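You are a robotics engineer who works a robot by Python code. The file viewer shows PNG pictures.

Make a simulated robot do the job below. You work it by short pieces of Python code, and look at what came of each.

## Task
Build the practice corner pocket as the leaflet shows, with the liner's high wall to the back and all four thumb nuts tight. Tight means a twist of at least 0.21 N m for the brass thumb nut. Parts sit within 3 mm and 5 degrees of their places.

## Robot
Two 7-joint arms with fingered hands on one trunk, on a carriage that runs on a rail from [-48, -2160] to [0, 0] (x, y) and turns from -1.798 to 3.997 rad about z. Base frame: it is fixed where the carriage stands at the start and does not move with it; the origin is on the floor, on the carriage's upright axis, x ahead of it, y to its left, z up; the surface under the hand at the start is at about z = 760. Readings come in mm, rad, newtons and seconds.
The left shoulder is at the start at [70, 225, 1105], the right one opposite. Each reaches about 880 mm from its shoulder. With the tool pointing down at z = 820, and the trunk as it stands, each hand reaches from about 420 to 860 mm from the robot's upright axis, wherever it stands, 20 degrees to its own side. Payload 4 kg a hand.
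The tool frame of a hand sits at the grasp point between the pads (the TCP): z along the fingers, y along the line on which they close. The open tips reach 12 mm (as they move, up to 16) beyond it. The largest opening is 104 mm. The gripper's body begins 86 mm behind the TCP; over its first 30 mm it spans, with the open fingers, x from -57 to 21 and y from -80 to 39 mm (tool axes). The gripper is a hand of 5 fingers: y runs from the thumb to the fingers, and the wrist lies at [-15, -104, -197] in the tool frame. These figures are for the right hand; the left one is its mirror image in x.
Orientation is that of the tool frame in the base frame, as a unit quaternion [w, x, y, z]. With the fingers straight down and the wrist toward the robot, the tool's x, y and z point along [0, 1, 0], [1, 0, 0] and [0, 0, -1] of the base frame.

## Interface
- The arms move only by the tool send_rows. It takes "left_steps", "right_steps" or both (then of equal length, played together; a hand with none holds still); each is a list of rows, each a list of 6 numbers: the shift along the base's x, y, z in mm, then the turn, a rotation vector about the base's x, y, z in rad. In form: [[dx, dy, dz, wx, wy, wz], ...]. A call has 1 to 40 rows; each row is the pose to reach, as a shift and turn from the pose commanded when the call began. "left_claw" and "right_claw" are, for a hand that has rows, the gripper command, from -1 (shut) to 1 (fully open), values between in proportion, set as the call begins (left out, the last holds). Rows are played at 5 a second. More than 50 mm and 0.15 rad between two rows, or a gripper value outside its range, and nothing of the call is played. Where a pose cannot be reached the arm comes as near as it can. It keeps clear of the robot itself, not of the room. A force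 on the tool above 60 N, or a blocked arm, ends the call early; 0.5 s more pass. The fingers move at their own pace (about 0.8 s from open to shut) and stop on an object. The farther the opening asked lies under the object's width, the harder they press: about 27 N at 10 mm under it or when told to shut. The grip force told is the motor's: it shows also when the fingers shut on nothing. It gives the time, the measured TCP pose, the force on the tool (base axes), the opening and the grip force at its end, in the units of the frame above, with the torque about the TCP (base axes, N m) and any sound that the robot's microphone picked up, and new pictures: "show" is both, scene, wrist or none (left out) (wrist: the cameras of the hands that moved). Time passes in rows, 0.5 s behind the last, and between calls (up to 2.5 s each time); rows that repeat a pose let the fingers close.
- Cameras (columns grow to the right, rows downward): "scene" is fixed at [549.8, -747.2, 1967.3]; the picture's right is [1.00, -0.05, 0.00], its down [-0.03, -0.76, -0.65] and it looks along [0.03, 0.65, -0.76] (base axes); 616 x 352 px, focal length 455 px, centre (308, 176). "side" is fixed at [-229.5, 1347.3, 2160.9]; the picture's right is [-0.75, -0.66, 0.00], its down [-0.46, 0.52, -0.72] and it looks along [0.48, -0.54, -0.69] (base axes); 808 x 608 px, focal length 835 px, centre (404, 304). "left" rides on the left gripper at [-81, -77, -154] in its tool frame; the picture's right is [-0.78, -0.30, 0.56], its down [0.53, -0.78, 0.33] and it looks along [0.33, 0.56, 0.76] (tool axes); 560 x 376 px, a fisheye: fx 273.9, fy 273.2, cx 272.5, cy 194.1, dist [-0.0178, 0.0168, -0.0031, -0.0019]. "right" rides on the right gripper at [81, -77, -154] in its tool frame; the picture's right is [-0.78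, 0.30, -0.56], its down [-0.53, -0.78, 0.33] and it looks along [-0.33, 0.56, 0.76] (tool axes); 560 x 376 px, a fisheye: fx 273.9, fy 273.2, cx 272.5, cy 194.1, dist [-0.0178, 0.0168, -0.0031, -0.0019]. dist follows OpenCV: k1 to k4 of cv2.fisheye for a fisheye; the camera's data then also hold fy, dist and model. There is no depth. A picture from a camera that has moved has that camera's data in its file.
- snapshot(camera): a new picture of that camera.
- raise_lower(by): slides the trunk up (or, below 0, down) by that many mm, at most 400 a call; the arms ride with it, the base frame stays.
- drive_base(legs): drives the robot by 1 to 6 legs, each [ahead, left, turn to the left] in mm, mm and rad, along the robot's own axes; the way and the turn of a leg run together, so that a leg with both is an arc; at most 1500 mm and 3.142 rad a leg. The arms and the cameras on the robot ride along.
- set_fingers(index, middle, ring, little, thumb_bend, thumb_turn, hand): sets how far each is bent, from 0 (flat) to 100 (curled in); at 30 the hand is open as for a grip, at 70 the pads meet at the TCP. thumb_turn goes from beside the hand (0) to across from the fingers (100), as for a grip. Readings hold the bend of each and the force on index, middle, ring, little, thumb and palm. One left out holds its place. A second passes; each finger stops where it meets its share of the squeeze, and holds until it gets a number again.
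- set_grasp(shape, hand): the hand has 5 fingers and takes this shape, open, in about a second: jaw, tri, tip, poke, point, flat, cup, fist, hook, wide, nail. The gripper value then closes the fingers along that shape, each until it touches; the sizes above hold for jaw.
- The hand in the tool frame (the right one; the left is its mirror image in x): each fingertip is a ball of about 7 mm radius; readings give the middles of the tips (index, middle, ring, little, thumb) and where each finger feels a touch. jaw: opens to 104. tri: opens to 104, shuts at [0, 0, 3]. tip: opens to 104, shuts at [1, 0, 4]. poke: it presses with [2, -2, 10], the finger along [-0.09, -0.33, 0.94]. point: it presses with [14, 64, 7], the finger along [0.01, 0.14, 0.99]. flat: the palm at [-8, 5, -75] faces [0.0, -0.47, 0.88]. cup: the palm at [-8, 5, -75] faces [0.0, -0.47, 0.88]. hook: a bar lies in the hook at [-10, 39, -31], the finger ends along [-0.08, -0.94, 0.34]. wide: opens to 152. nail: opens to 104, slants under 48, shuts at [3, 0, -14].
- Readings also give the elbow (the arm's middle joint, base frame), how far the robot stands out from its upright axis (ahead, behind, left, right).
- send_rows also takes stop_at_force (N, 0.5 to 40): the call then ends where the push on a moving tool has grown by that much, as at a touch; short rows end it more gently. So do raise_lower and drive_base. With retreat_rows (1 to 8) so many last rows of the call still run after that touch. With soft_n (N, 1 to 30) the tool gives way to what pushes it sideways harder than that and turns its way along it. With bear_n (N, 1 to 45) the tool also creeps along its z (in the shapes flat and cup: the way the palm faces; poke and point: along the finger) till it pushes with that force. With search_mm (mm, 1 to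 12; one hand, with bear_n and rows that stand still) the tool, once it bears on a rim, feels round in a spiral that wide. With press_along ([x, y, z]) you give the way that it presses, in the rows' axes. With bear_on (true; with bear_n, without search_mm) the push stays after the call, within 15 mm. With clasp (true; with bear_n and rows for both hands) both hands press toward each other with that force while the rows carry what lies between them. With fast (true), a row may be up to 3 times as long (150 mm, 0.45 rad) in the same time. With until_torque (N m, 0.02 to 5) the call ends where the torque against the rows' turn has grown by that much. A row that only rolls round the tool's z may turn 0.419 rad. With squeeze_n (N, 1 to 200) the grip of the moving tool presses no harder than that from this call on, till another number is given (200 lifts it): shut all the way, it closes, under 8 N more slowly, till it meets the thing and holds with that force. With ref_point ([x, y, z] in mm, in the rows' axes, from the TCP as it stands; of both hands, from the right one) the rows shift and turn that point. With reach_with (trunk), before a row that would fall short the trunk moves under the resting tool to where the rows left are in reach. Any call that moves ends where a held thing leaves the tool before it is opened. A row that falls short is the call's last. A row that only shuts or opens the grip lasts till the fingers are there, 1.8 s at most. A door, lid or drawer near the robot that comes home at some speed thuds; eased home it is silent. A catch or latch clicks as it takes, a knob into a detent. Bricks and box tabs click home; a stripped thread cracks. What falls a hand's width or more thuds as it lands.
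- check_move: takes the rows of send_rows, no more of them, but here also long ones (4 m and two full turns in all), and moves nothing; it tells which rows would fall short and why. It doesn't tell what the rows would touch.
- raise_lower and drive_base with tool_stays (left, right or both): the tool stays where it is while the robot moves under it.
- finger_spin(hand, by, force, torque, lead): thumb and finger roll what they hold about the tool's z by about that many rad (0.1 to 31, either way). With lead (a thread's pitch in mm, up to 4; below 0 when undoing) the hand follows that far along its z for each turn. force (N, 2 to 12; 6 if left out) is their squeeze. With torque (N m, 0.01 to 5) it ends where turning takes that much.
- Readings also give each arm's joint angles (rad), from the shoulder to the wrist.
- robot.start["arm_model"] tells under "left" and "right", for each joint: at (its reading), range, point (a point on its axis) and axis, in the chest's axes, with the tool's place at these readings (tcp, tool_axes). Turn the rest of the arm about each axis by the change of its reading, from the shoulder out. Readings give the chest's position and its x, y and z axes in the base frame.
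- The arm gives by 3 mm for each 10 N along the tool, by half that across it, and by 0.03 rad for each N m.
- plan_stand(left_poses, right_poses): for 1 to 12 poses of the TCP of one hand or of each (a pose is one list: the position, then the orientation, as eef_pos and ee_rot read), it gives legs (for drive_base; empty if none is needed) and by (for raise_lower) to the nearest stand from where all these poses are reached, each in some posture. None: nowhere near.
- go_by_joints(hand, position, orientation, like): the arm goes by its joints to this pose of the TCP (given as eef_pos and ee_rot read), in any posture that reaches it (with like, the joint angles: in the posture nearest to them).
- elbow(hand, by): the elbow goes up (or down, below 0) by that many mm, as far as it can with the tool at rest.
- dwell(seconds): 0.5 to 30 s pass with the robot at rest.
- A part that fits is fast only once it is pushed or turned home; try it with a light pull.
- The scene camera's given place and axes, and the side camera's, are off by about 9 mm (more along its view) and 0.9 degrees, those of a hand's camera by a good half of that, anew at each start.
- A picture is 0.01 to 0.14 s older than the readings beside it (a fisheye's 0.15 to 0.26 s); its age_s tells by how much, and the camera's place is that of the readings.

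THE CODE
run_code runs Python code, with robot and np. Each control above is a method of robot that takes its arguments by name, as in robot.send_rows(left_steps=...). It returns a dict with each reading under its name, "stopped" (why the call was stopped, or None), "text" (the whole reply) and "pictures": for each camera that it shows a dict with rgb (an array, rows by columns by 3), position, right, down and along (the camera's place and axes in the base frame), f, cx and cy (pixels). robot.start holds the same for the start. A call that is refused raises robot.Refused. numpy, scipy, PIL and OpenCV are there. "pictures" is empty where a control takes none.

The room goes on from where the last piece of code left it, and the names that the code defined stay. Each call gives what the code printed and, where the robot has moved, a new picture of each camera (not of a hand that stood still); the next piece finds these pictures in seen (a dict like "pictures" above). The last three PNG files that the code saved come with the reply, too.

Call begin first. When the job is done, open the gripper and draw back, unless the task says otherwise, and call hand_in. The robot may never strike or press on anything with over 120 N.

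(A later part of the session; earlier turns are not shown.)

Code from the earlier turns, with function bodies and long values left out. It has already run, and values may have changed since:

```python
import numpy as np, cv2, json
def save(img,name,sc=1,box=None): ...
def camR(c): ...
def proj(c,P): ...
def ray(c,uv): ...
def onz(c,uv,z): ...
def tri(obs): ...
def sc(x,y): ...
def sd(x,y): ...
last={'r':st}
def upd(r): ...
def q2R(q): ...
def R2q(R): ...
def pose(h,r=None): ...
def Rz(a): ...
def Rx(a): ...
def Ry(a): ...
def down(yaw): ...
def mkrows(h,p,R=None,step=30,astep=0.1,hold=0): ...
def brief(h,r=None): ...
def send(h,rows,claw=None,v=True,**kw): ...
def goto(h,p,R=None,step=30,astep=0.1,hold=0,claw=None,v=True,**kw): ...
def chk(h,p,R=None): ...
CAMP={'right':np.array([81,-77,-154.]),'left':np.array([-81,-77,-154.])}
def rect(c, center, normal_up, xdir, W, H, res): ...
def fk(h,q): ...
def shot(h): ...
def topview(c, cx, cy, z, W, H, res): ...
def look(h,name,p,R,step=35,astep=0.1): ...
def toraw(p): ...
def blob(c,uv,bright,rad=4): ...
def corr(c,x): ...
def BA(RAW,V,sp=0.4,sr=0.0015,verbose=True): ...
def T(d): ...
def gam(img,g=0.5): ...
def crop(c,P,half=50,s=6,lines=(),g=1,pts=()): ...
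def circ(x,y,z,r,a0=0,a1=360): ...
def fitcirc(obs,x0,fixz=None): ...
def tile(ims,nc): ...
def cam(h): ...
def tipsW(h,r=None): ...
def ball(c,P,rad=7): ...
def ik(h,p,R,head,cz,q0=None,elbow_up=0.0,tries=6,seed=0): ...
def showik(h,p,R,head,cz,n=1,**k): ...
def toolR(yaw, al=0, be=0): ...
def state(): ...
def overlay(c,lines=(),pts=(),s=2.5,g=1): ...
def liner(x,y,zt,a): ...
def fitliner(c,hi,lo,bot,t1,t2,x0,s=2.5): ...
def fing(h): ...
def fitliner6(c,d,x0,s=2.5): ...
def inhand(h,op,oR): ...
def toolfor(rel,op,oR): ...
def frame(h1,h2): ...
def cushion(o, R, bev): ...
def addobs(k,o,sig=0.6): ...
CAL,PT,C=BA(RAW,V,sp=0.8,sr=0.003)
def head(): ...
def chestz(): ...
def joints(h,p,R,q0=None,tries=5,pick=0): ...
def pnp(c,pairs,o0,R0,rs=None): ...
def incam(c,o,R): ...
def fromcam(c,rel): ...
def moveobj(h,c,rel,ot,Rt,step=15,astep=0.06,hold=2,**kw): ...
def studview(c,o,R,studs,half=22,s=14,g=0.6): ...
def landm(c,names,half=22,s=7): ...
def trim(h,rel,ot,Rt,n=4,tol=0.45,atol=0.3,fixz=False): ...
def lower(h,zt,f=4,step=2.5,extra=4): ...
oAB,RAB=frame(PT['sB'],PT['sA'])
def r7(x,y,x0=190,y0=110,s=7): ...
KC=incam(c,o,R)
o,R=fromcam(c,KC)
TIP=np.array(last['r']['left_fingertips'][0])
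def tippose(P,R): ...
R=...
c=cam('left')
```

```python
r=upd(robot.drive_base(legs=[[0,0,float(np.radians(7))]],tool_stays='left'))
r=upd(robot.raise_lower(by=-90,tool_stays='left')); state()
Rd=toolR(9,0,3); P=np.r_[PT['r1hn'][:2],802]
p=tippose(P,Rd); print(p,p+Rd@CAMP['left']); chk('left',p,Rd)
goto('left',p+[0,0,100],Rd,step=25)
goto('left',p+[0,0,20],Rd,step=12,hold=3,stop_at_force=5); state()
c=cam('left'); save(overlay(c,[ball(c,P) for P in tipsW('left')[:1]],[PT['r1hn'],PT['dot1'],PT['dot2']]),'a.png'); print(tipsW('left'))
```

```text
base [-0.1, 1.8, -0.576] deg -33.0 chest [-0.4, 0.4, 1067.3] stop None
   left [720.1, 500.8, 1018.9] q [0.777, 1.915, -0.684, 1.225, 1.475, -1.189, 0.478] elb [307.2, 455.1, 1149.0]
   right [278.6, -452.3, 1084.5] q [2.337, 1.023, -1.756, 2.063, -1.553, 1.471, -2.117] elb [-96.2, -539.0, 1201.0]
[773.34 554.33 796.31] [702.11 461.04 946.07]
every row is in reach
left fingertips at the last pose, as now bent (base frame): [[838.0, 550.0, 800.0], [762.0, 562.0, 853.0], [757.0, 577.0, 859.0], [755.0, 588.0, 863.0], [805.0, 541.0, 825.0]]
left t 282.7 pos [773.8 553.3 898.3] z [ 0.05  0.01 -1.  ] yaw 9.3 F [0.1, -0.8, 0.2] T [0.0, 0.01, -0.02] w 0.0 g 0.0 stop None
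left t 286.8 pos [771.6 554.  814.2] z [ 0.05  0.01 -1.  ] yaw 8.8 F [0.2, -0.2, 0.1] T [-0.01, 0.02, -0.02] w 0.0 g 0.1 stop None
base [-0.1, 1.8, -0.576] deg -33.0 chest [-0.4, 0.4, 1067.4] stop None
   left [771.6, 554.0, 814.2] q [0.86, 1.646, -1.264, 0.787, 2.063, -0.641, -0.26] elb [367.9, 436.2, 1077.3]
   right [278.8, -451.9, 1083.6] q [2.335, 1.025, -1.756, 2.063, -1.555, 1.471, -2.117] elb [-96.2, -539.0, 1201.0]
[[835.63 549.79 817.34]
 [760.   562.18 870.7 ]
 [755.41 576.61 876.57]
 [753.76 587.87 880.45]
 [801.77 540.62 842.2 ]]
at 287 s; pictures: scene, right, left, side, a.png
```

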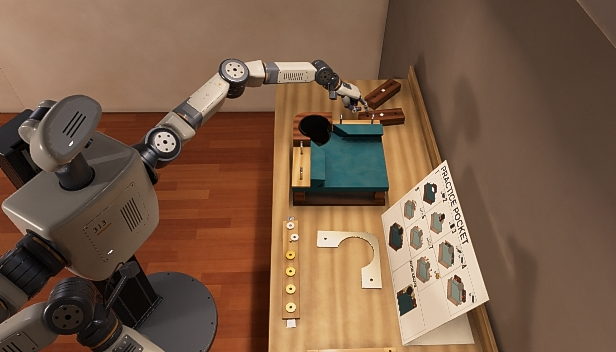

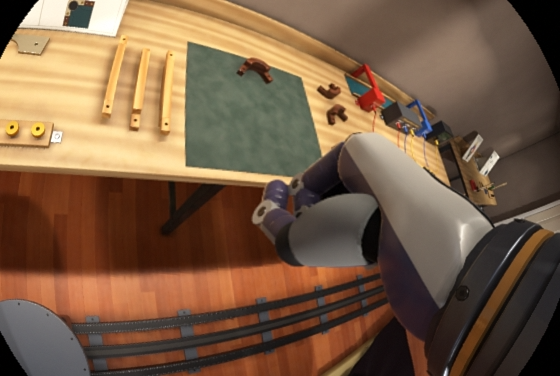

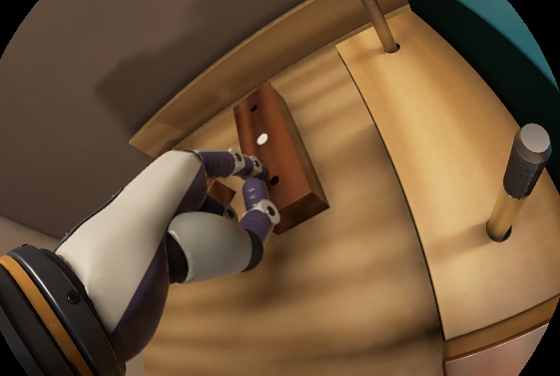

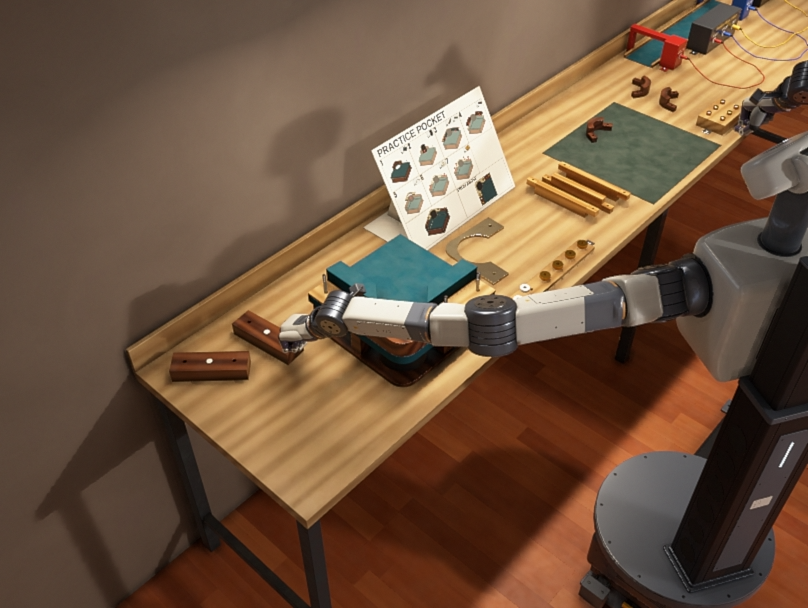

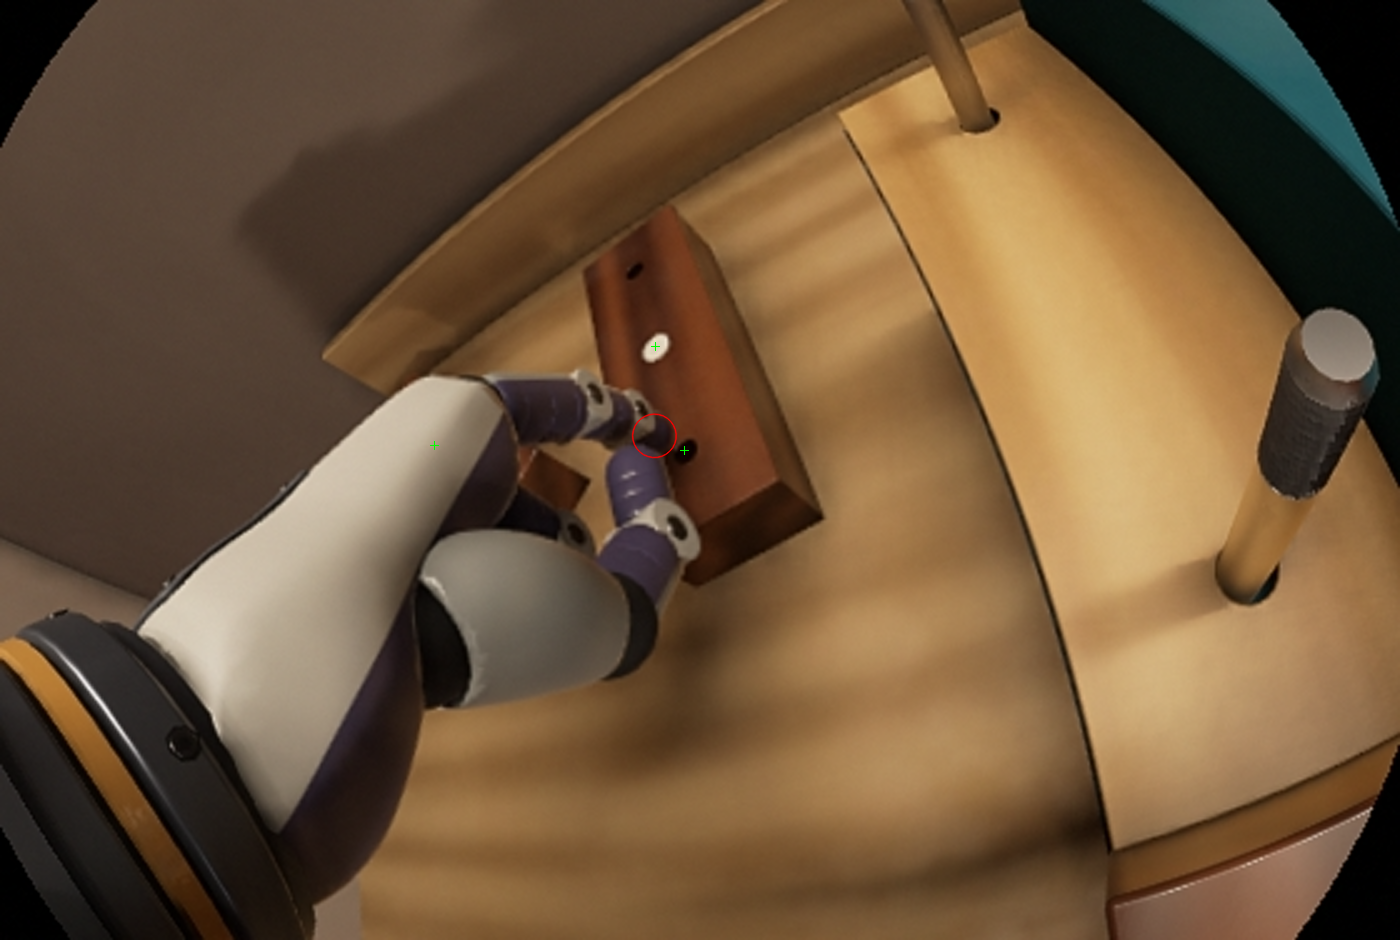

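```python
send('left',[[6.5,1.3,0,0,0,0]]*2)
r=send('left',[[0,0,-1.5*(i+1),0,0,0] for i in range(15)],stop_at_force=3); fing('left'); print(tipsW('left')[0])
r=send('left',[[0,0,0,0,0,0]]*6,bear_n=5,press_along=[0,0,-1]); fing('left'); print(tipsW('left')[0])
r=send('left',[[-6*(i+1),1.5*(i+1),0,0,0,0] for i in range(10)],bear_n=5,press_along=[0,0,-1]); fing('left'); print(tipsW('left')[0])
c=cam('left'); save(overlay(c,[ball(c,P) for P in tipsW('left')[:1]],[PT['r1hn'],PT['dot1'],PT['dot2']]),'a.png'); state()
```

```text
left t 287.6 pos [780.  556.2 814.6] z [ 0.05  0.01 -1.  ] yaw 8.8 F [-0.1, 0.3, -0.1] T [0.03, 0.0, -0.01] w 0.0 g 0.0 stop None
left t 291.0 pos [780.7 556.6 796.7] z [ 0.06  0.01 -1.  ] yaw 8.8 F [0.7, 0.8, 1.4] T [0.01, -0.1, 0.02] w 96.1 g 0.0 stop stopped in row 14 (left hand): the force on the tool changed by as much as was asked; the commanded pose now lies on the row's line, as far along as the tool got
  bend [29.0, 100.0, 100.0, 100.0, 98.0, 87.0] ff [0.9, 0.0, 0.0, 0.1, 0.0, 0.1] w 96.1 g 0.0
  tips [[-14.3, 62.3, -0.8], [10.2, -7.2, -56.9], [25.2, -9.2, -62.8], [36.6, -8.9, -66.6], [-17.7, 29.2, -26.6]]
   left_touch [[-13.6, 64.4, 5.2], None, None, None, None]
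[844.31 551.93 801.02]
left t 292.6 pos [780.5 557.  797.1] z [ 0.06  0.01 -1.  ] yaw 8.8 F [-2.6, -1.5, 4.4] T [-0.01, -0.27, -0.06] w 0.3 g 0.1 stop None
  bend [30.0, 100.0, 100.0, 100.0, 98.0, 87.0] ff [5.2, 0.1, 0.1, 0.0, 0.0, 0.0] w 0.3 g 0.1
  tips [[-14.9, 60.5, 1.2], [10.2, -7.2, -56.9], [25.2, -9.2, -62.8], [36.6, -8.9, -66.6], [-17.7, 29.2, -26.6]]
   left_touch [[-14.5, 65.5, 5.9], None, None, None, None]
[842.53 551.57 799.67]
left t 295.1 pos [720.7 570.9 791.2] z [ 0.05  0.01 -1.  ] yaw 8.8 F [0.1, 0.4, 0.8] T [0.0, 0.01, -0.03] w 96.1 g 0.0 stop None
  bend [29.0, 100.0, 100.0, 100.0, 98.0, 87.0] ff [0.1, 0.0, 0.0, 0.0, 0.0, 0.0] w 96.1 g 0.0
  tips [[-14.3, 61.7, 0.0], [10.2, -7.2, -56.9], [25.2, -9.2, -62.8], [36.6, -8.9, -66.6], [-17.7, 29.2, -26.6]]
[783.78 566.24 794.51]
base [-0.1, 1.8, -0.576] deg -33.0 chest [0.5, 0.8, 1066.4] stop None
   left [720.7, 570.9, 791.2] q [0.813, 1.789, -1.478, 0.983, 2.361, -0.463, -0.382] elb [335.1, 452.4, 1105.8]
   right [278.1, -451.9, 1084.0] q [2.335, 1.025, -1.756, 2.063, -1.555, 1.471, -2.117] elb [-96.2, -539.0, 1201.0]
at 295 s; pictures: scene, left, side, a.png
```

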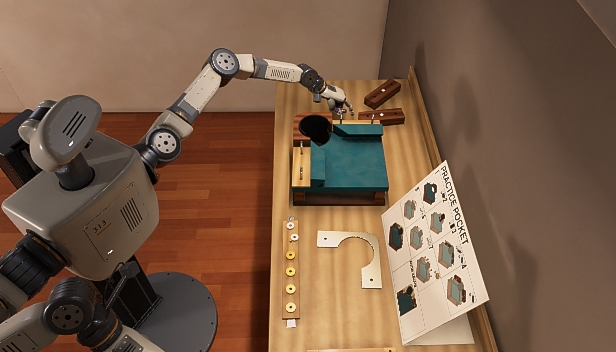

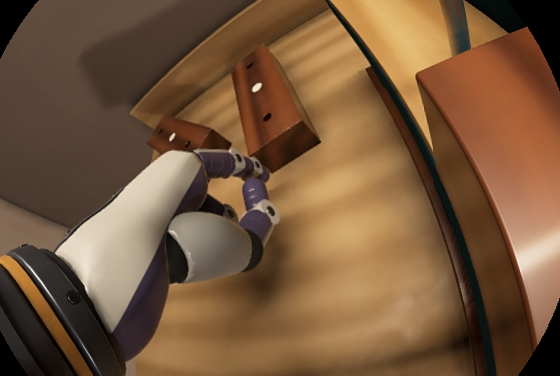

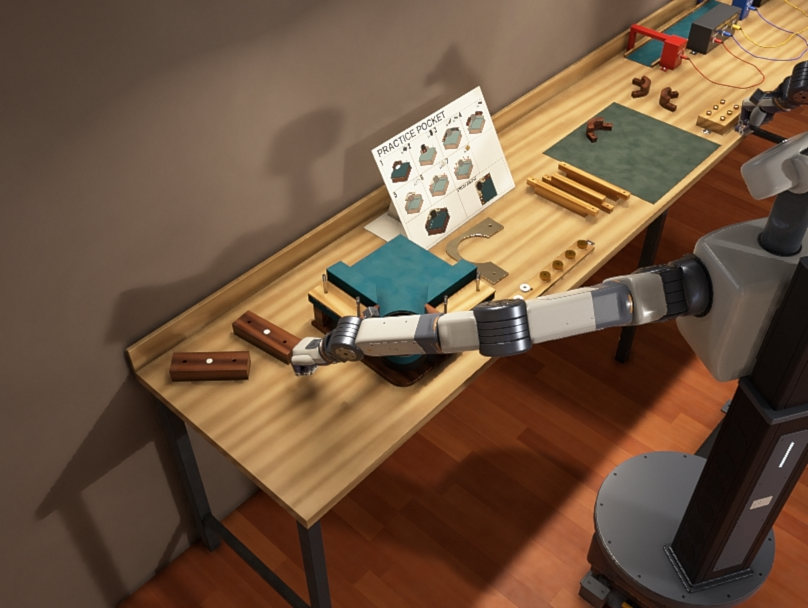

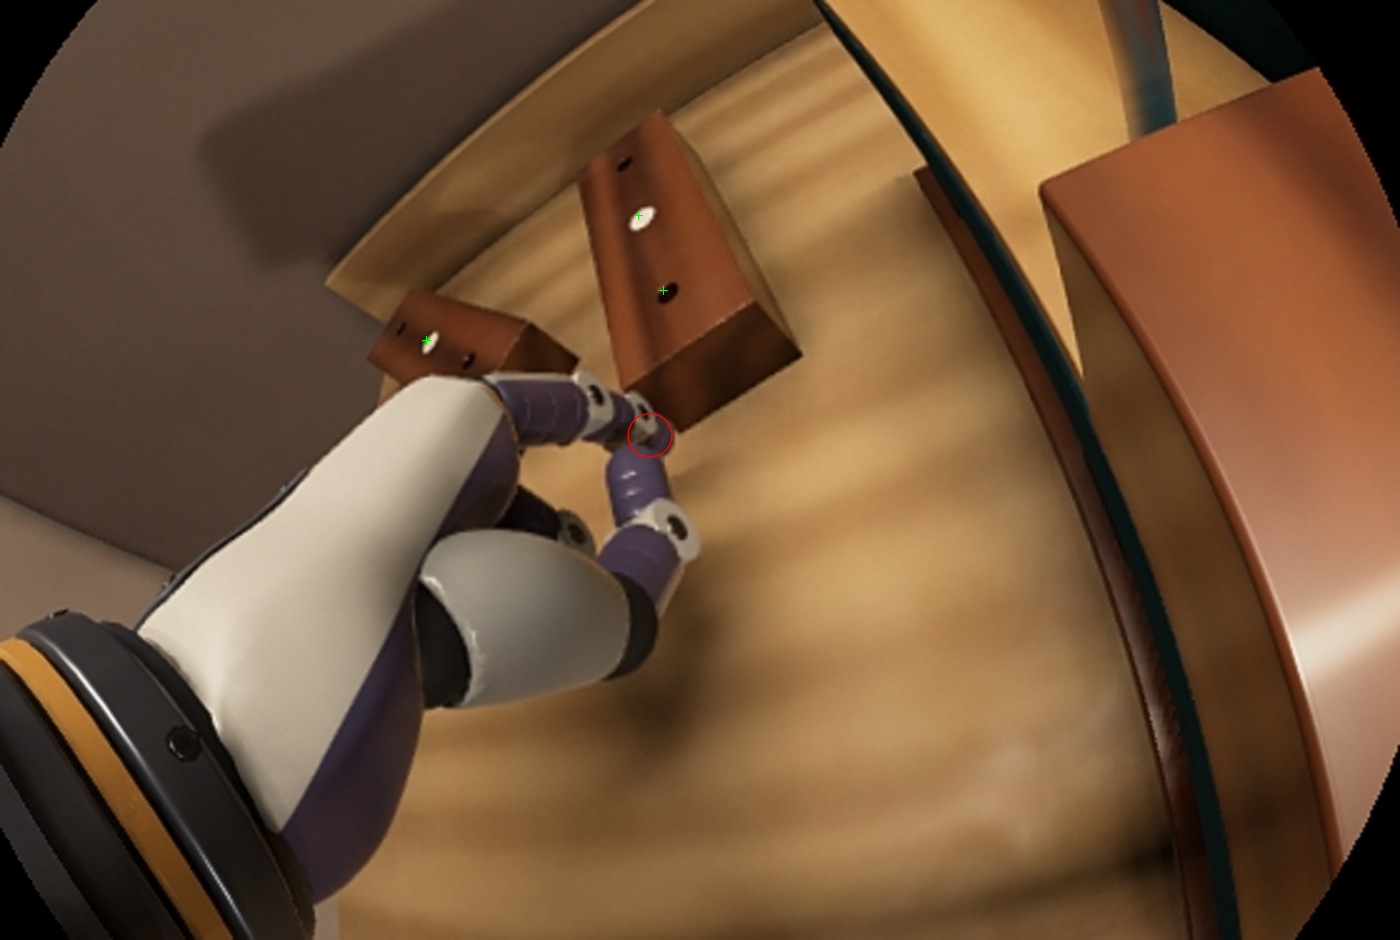

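```python
def tipto(P,R=None,**kw):
    p,R0=pose('left'); R=R0 if R is None else R
    return goto('left',np.array(P,float)-R@np.array(last['r']['left_fingertips'][0]),R,**kw)
send('left',[[0,0,10,0,0,0],[0,0,22,0,0,0]])
tipto([843,551.3,816],Rd,step=15,hold=1); tipto([843,551.3,810],Rd,step=15,hold=1)
r=send('left',[[0,0,-1.5*(i+1),0,0,0] for i in range(10)],stop_at_force=3); print(tipsW('left')[0])
r=send('left',[[0,0,0,0,0,0]]*8,bear_n=8,press_along=[0,0,-1]); print(tipsW('left')[0])
for k in range(4):
    r=send('left',[[-0.8*(i+1),0.1*(i+1),0,0,0,0] for i in range(5)]+[[-4,0.5,0,0,0,0]]*2,bear_n=8,press_along=[0,0,-1]); print(tipsW('left')[0],r['left_finger forces'][0],r['left_bend'][0])
c=cam('left'); save(overlay(c,[ball(c,P) for P in tipsW('left')[:1]],[PT['r1hn'],PT['dot1'],PT['dot2']]),'a.png')
```

```text
left t 295.9 pos [719.9 572.1 813.9] z [ 0.05  0.01 -1.  ] yaw 8.9 F [0.1, 0.0, 0.4] T [0.02, 0.03, 0.04] w 96.1 g 0.0 stop None
left t 297.6 pos [778.6 555.  812.7] z [ 0.05  0.01 -1.  ] yaw 8.8 F [-1.0, -0.4, -0.3] T [0.02, -0.03, -0.05] w 96.1 g 0.1 stop None
left t 298.1 pos [781.5 555.5 803.8] z [ 0.05  0.01 -1.  ] yaw 8.8 F [-0.2, 0.0, -0.4] T [0.03, 0.02, 0.01] w 96.1 g 0.0 stop None
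left t 300.2 pos [780.6 555.5 798. ] z [ 0.06  0.01 -1.  ] yaw 8.9 F [-0.7, -0.3, 1.9] T [-0.03, -0.16, 0.01] w 0.0 g 0.0 stop stopped in row 8 (left hand): the force on the tool changed by as much as was asked; the commanded pose now lies on the row's line, as far along as the tool got
[844.65 551.59 802.15]
left t 302.1 pos [781.4 555.8 795.1] z [ 0.07  0.01 -1.  ] yaw 9.0 F [-1.8, -0.9, 8.1] T [-0.05, -0.48, -0.05] w 0.0 g 0.0 stop None
[845.39 551.98 800.18]
left t 304.1 pos [778.5 555.2 794.5] z [ 0.07  0.01 -1.  ] yaw 8.9 F [2.4, -0.8, 7.8] T [-0.03, -0.54, -0.03] w 0.0 g 0.1 stop None
[843.17 551.72 800.03] 7.9 28.0
left t 305.6 pos [774.6 556.  795.2] z [ 0.08  0.01 -1.  ] yaw 9.0 F [2.6, -0.9, 8.0] T [-0.06, -0.58, -0.05] w 0.0 g 0.1 stop None
[839.26 552.7  801.02] 8.0 28.0
left t 307.2 pos [771.1 556.8 796. ] z [ 0.07  0.   -1.  ] yaw 9.2 F [3.5, -1.0, 7.7] T [0.0, -0.6, -0.02] w 96.0 g 0.0 stop None
[833.59 553.13 800.87] 9.0 29.0
left t 308.9 pos [766.3 559.3 796. ] z [ 0.07  0.01 -1.  ] yaw 9.1 F [1.1, -0.8, 7.2] T [0.02, -0.53, -0.07] w 96.0 g 0.0 stop None
[828.8  555.55 800.77] 8.1 29.0
at 309 s; pictures: scene, left, side, a.png
```

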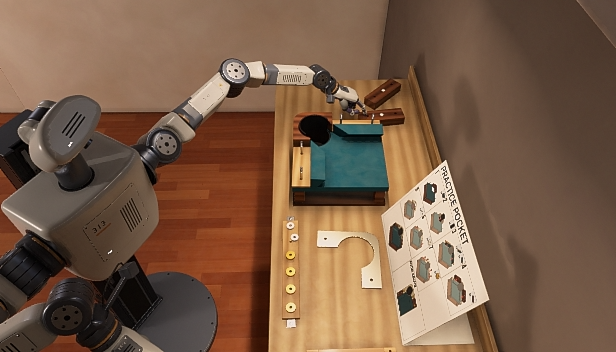

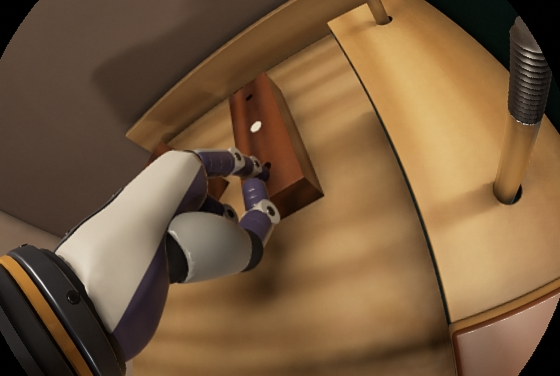

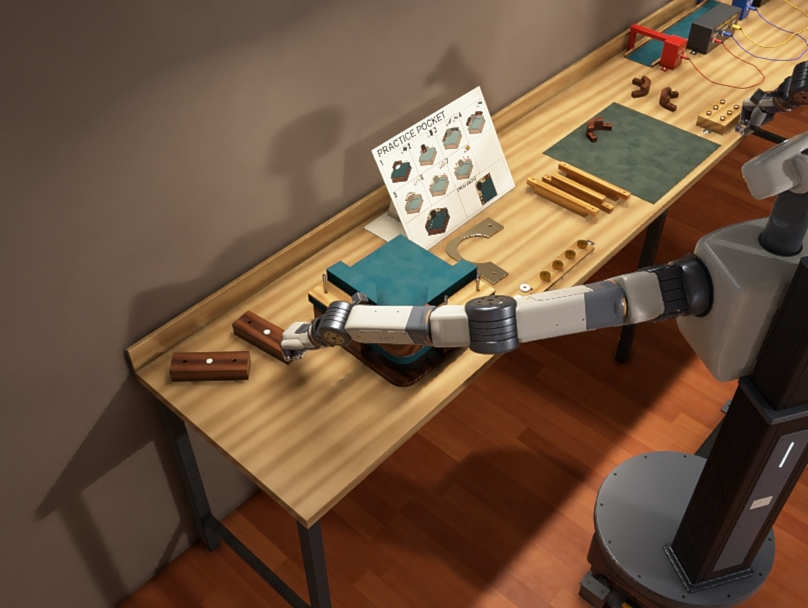

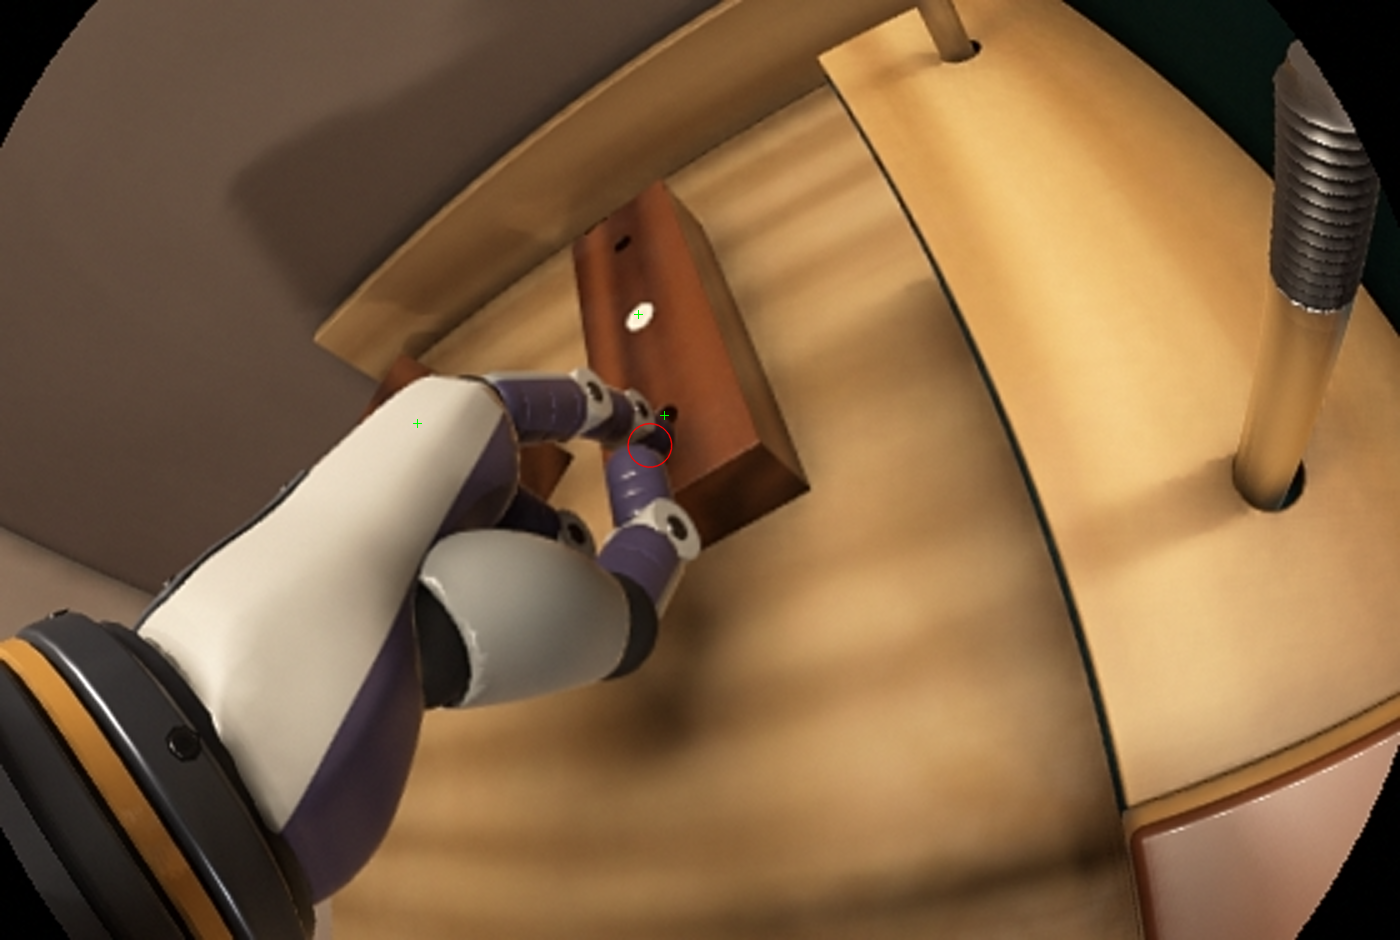

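```python
send('left',[[0,0,10,0,0,0],[0,0,25,0,0,0],[0,0,50,0,0,0],[0,0,75,0,0,0],[-20,20,100,0,0,0],[-40,40,120,0,0,0]])
r=upd(robot.set_grasp(shape='flat',hand='left')); r=upd(robot.dwell(seconds=1)); fing('left')
c=cam('left'); save(overlay(c,[ball(c,P) for P in tipsW('left')],[PT['r1hn'],PT['dot1'],PT['dot2']]),'a.png')
```

```text
left t 310.6 pos [723.2 597.7 911.7] z [ 0.05  0.01 -1.  ] yaw 9.0 F [0.1, 0.5, 0.4] T [0.01, 0.0, 0.0] w 0.2 g 0.1 stop None
  bend [0.0, 0.0, 0.0, 0.0, 32.0, 0.0] ff [0.1, 0.1, 0.0, 0.0, 0.1, 0.0] w 95.9 g 0.0
  tips [[-11.4, 96.4, -24.9], [11.0, 106.5, -19.5], [33.0, 96.8, -23.6], [55.3, 76.3, -35.6], [-41.2, 56.4, -47.2]]
at 313 s; pictures: scene, left, side, a.png
```

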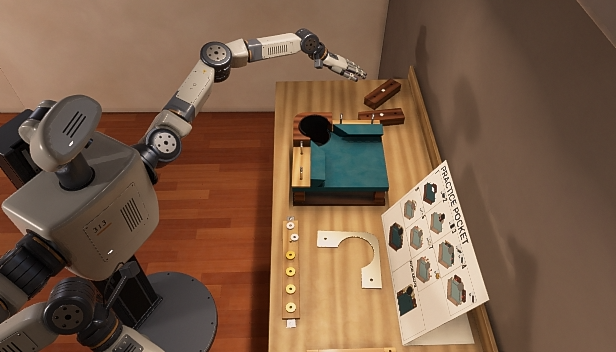

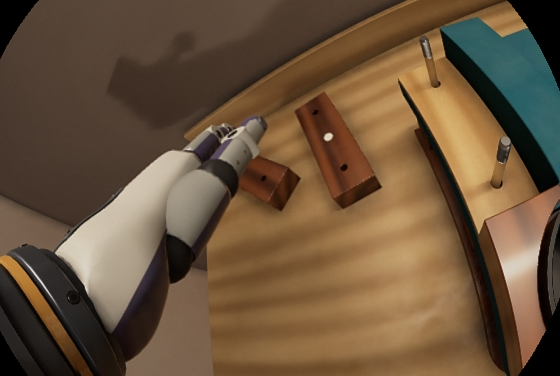

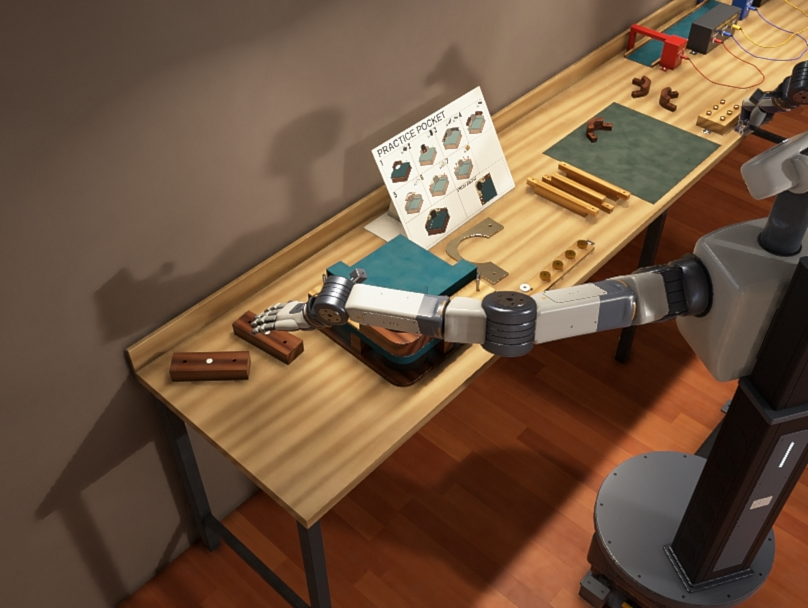

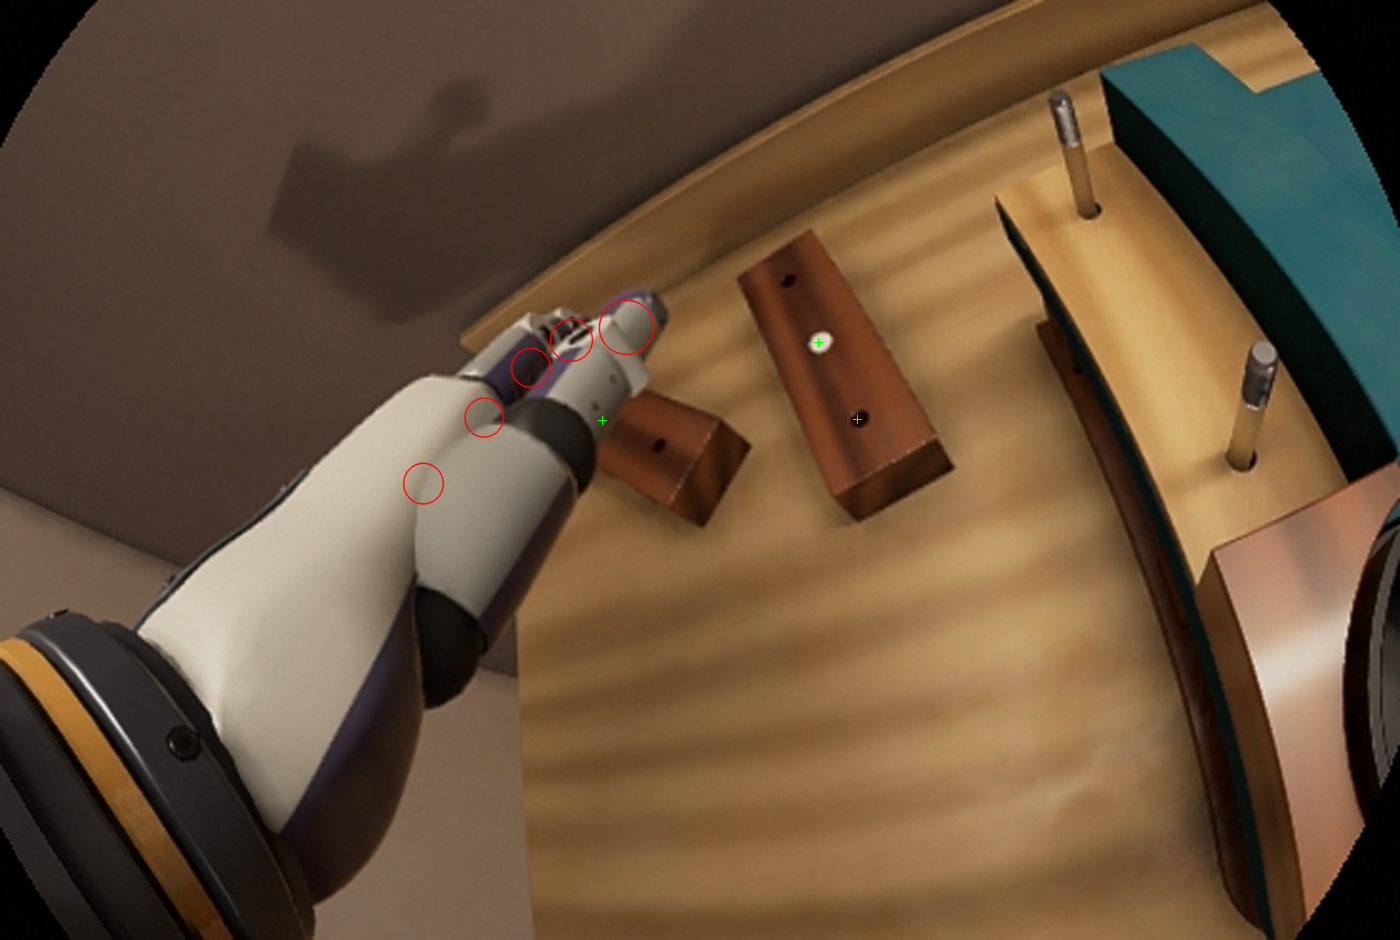

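```python
def tipto(P,R=None,i=1,**kw):
    p,R0=pose('left'); R=R0 if R is None else R
    return goto('left',np.array(P,float)-R@np.array(last['r']['left_fingertips'][i]),R,**kw)
Rd=toolR(-3,0,-5)
tipto([843,551.3,860],Rd,step=15); tipto([843,551.3,812],Rd,step=10,hold=2,stop_at_force=4); state()
r=send('left',[[0,0,-1.5*(i+1),0,0,0] for i in range(12)],stop_at_force=3); print(tipsW('left')[1]); fing('left')
r=send('left',[[0,0,0,0,0,0]]*8,bear_n=6,press_along=[0,0,-1]); print(tipsW('left')[1]); fing('left')
for k in range(3):
    r=send('left',[[-1*(i+1),0.15*(i+1),0,0,0,0] for i in range(6)]+[[-6,0.9,0,0,0,0]],bear_n=6,press_along=[0,0,-1]); print(tipsW('left')[1],r['left_finger forces'])
c=cam('left'); save(overlay(c,[ball(c,P) for P in tipsW('left')[1:2]],[PT['r1hn'],PT['dot1'],PT['r1hf']]),'a.png')
```

```text
left t 314.2 pos [737.7 545.4 848.8] z [-0.08  0.01 -1.  ] yaw -2.9 F [0.7, 0.0, 0.4] T [-0.01, -0.03, 0.02] w 95.9 g 0.1 stop None
left t 316.6 pos [733.9 546.3 801.6] z [-0.08  0.01 -1.  ] yaw -2.9 F [0.1, 0.3, 0.1] T [-0.02, 0.03, -0.02] w 95.9 g 0.0 stop None
base [-0.1, 1.8, -0.576] deg -33.0 chest [0.0, 0.0, 1067.4] stop None
   left [733.9, 546.3, 801.6] q [0.784, 1.665, -1.236, 0.764, 2.246, -0.815, -0.562] elb [364.3, 439.4, 1080.3]
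   right [278.5, -451.8, 1084.0] q [2.335, 1.025, -1.756, 2.063, -1.555, 1.471, -2.117] elb [-96.2, -539.0, 1201.0]
left t 319.6 pos [732.  547.  789.1] z [-0.08  0.   -1.  ] yaw -3.2 F [-1.5, -0.3, 0.9] T [0.04, -0.15, -0.02] w 95.9 g 0.0 stop stopped in row 12 (left hand): the force on the tool changed by as much as was asked; the commanded pose now lies on the row's line, as far along as the tool got
[839.78 551.52 800.28]
  bend [0.0, 0.0, 0.0, 0.0, 32.0, 0.0] ff [0.0, 1.5, 0.0, 0.0, 0.0, 0.0] w 95.9 g 0.0
  tips [[-11.4, 96.4, -24.9], [10.6, 106.1, -19.8], [33.0, 96.8, -23.6], [55.3, 76.3, -35.6], [-41.6, 57.1, -47.6]]
   left_touch [None, [12.1, 108.5, -16.0], None, None, None]
left t 321.8 pos [735.  548.2 785.1] z [-0.07  0.   -1.  ] yaw -3.2 F [-0.8, -0.5, 4.1] T [0.03, -0.42, -0.03] w 95.9 g 0.1 stop None
[844.39 553.46 798.64]
  bend [0.0, 0.0, 0.0, 0.0, 32.0, 0.0] ff [0.1, 5.1, 0.1, 0.1, 0.0, 0.0] w 95.9 g 0.1
  tips [[-11.4, 96.4, -24.9], [11.3, 107.7, -21.2], [33.0, 96.8, -23.6], [55.3, 76.3, -35.6], [-41.6, 57.1, -47.6]]
   left_touch [None, [9.8, 110.5, -17.9], None, None, None]
left t 323.7 pos [730.7 547.1 784.8] z [-0.06  0.01 -1.  ] yaw -3.0 F [4.3, -0.6, 6.0] T [0.05, -0.54, -0.09] w 95.9 g 0.1 stop None
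[840.36 552.92 800.21] [0.1, 8.8, 0.3, 0.0, 0.1, 0.1]
left t 325.6 pos [725.4 549.4 786.4] z [-0.06  0.   -1.  ] yaw -2.9 F [4.0, -0.6, 7.6] T [0.05, -0.78, -0.11] w 95.9 g 0.0 stop None
[832.01 555.56 798.53] [0.0, 11.2, 0.1, 0.0, 0.1, 0.0]
left t 327.4 pos [719.1 549.1 785.6] z [-0.06  0.   -1.  ] yaw -3.0 F [2.9, -1.0, 5.8] T [0.0, -0.57, 0.0] w 95.9 g 0.0 stop None
[826.36 554.57 798.69] [0.0, 9.9, 0.0, 0.1, 0.1, 0.0]
at 327 s; pictures: scene, left, side, a.png
```

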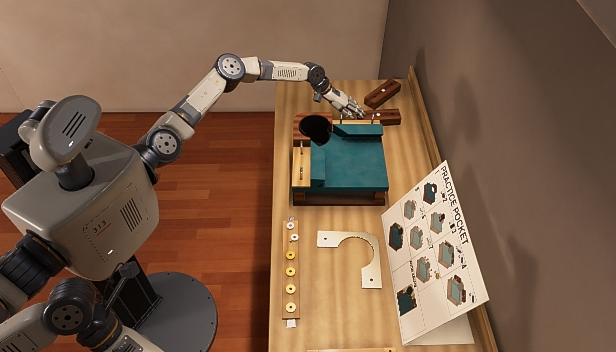

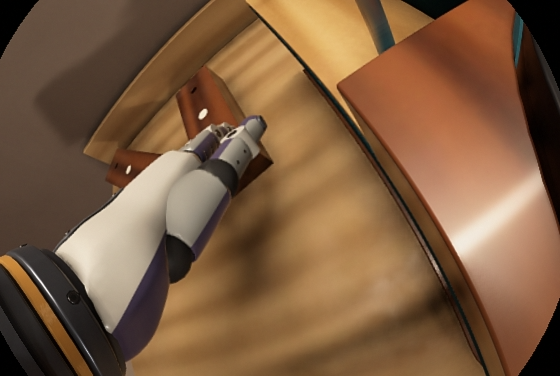

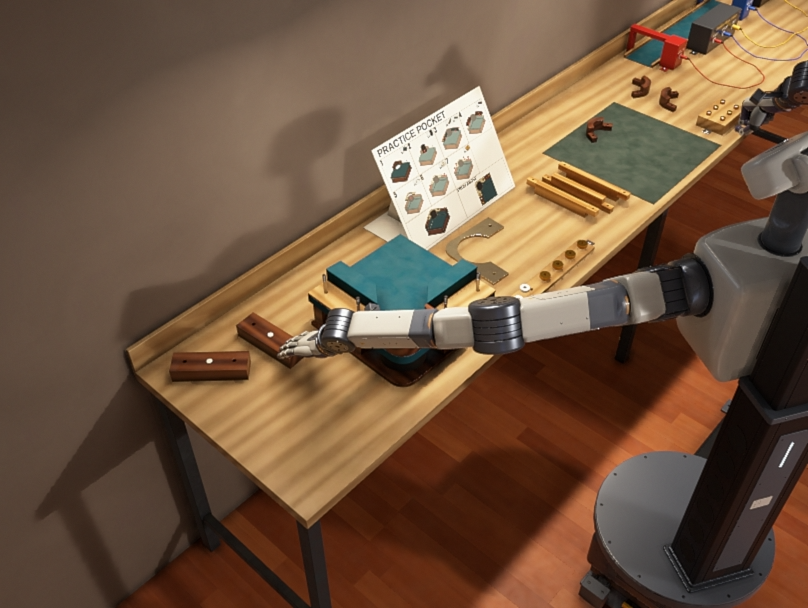

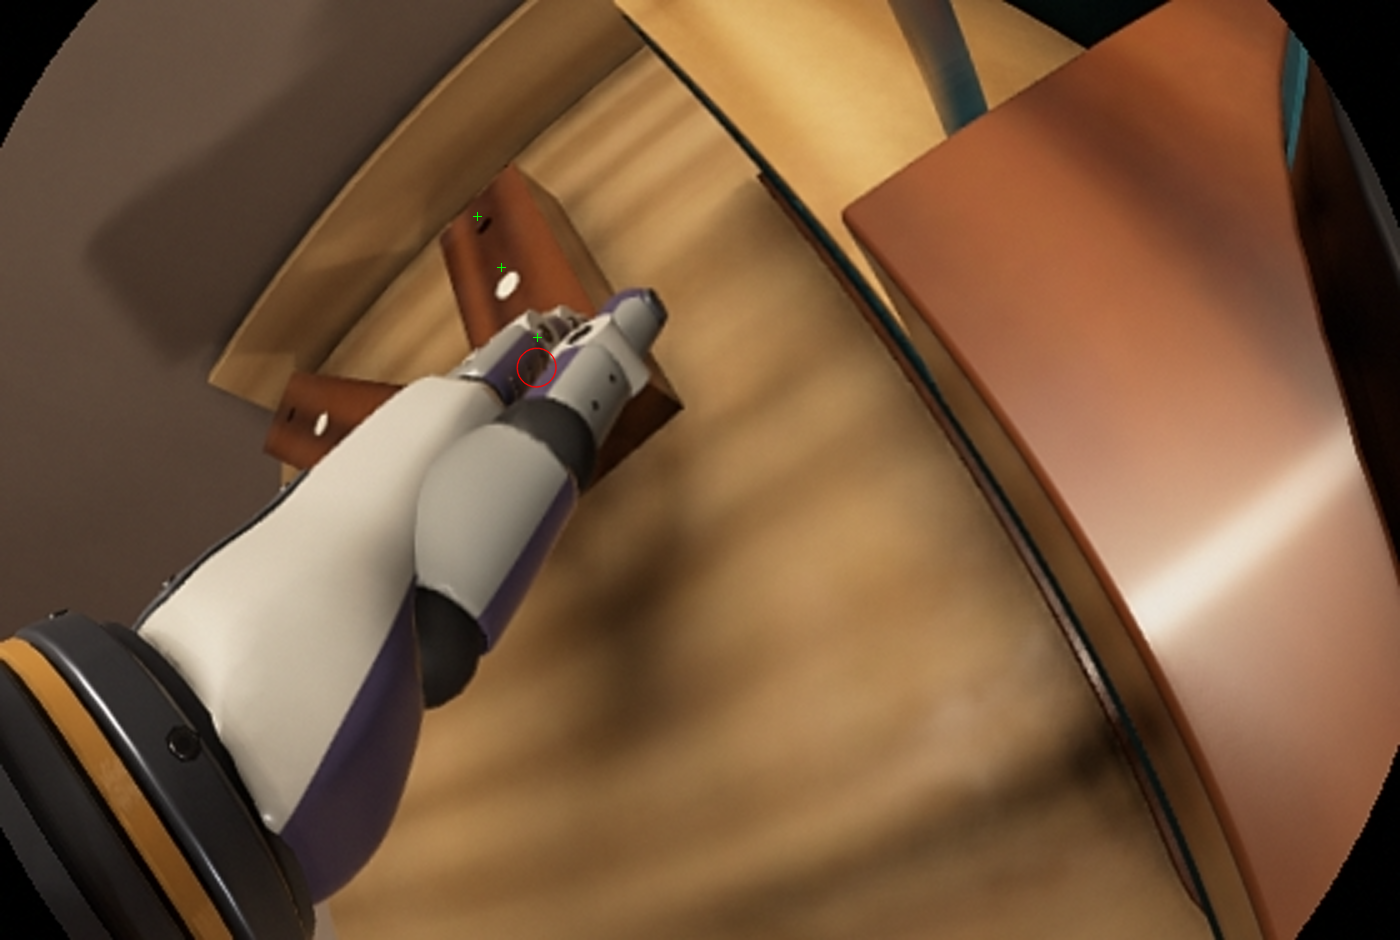

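```python
def drag(dx,dy,n,N=6):
    r=send('left',[[dx*(i+1)/n,dy*(i+1)/n,0,0,0,0] for i in range(n)],bear_n=N,press_along=[0,0,-1]); print(tipsW('left')[1],r['left_finger forces']); return r
r=drag(-60,18,24)
if r['left_finger forces'][1]>3 and tipsW('left')[1][2]>796: r=drag(-90,25,30)
if r['left_finger forces'][1]>3 and tipsW('left')[1][2]>796: r=drag(-80,8,28)
state()
send('left',[[0,0,5,0,0,0],[0,0,15,0,0,0],[0,0,35,0,0,0],[0,0,60,0,0,0],[0,0,90,0,0,0],[0,0,120,0,0,0]])
upd(robot.set_grasp(shape='tri',hand='left'))
goto('left',[600,640,930],down(25),step=25,hold=3)
c=cam('left'); save(overlay(c,[],[PT['dot2'],PT['bBo'],PT['sB']]),'a.png')
```

```text
left t 332.8 pos [659.  568.7 786.7] z [-0.06  0.01 -1.  ] yaw -3.2 F [3.7, -1.5, 6.7] T [0.05, -0.57, -0.13] w 95.9 g 0.2 stop None
[766.73 572.82 798.91] [0.0, 10.3, 0.0, 0.1, 0.0, 0.1]
left t 339.2 pos [569.3 593.3 785.6] z [-0.06  0.01 -1.  ] yaw -3.2 F [2.7, -1.2, 6.1] T [0.04, -0.61, -0.1] w 95.9 g 0.2 stop None
[676.63 597.8  799.06] [0.1, 10.3, 0.0, 0.0, 0.1, 0.1]
left t 345.4 pos [488.9 600.9 784.6] z [-0.06  0.   -1.  ] yaw -3.0 F [2.7, 0.4, 6.4] T [0.04, -0.71, -0.07] w 95.9 g 0.0 stop None
[596.71 604.91 797.77] [0.0, 10.9, 0.0, 0.0, 0.1, 0.1]
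base [-0.1, 1.8, -0.576] deg -33.0 chest [0.2, -0.6, 1067.4] stop None
   left [488.9, 600.9, 784.6] q [1.101, 2.297, -1.885, 1.431, 2.615, -0.55, -0.962] elb [166.6, 480.2, 1160.9]
   right [278.0, -452.7, 1083.1] q [2.335, 1.025, -1.756, 2.063, -1.555, 1.471, -2.117] elb [-96.2, -539.0, 1201.0]
left t 347.2 pos [485.6 600.4 901.5] z [-0.09  0.   -1.  ] yaw -3.1 F [1.0, -0.3, -0.4] T [0.02, 0.01, 0.0] w 95.9 g 0.0 stop None
left t 350.0 pos [602.3 640.8 930.6] z [-0.  0. -1.] yaw 24.7 F [0.2, 0.6, -0.5] T [-0.01, 0.03, 0.01] w 103.5 g 0.1 stop None
at 350 s; pictures: scene, left, side, a.png
```

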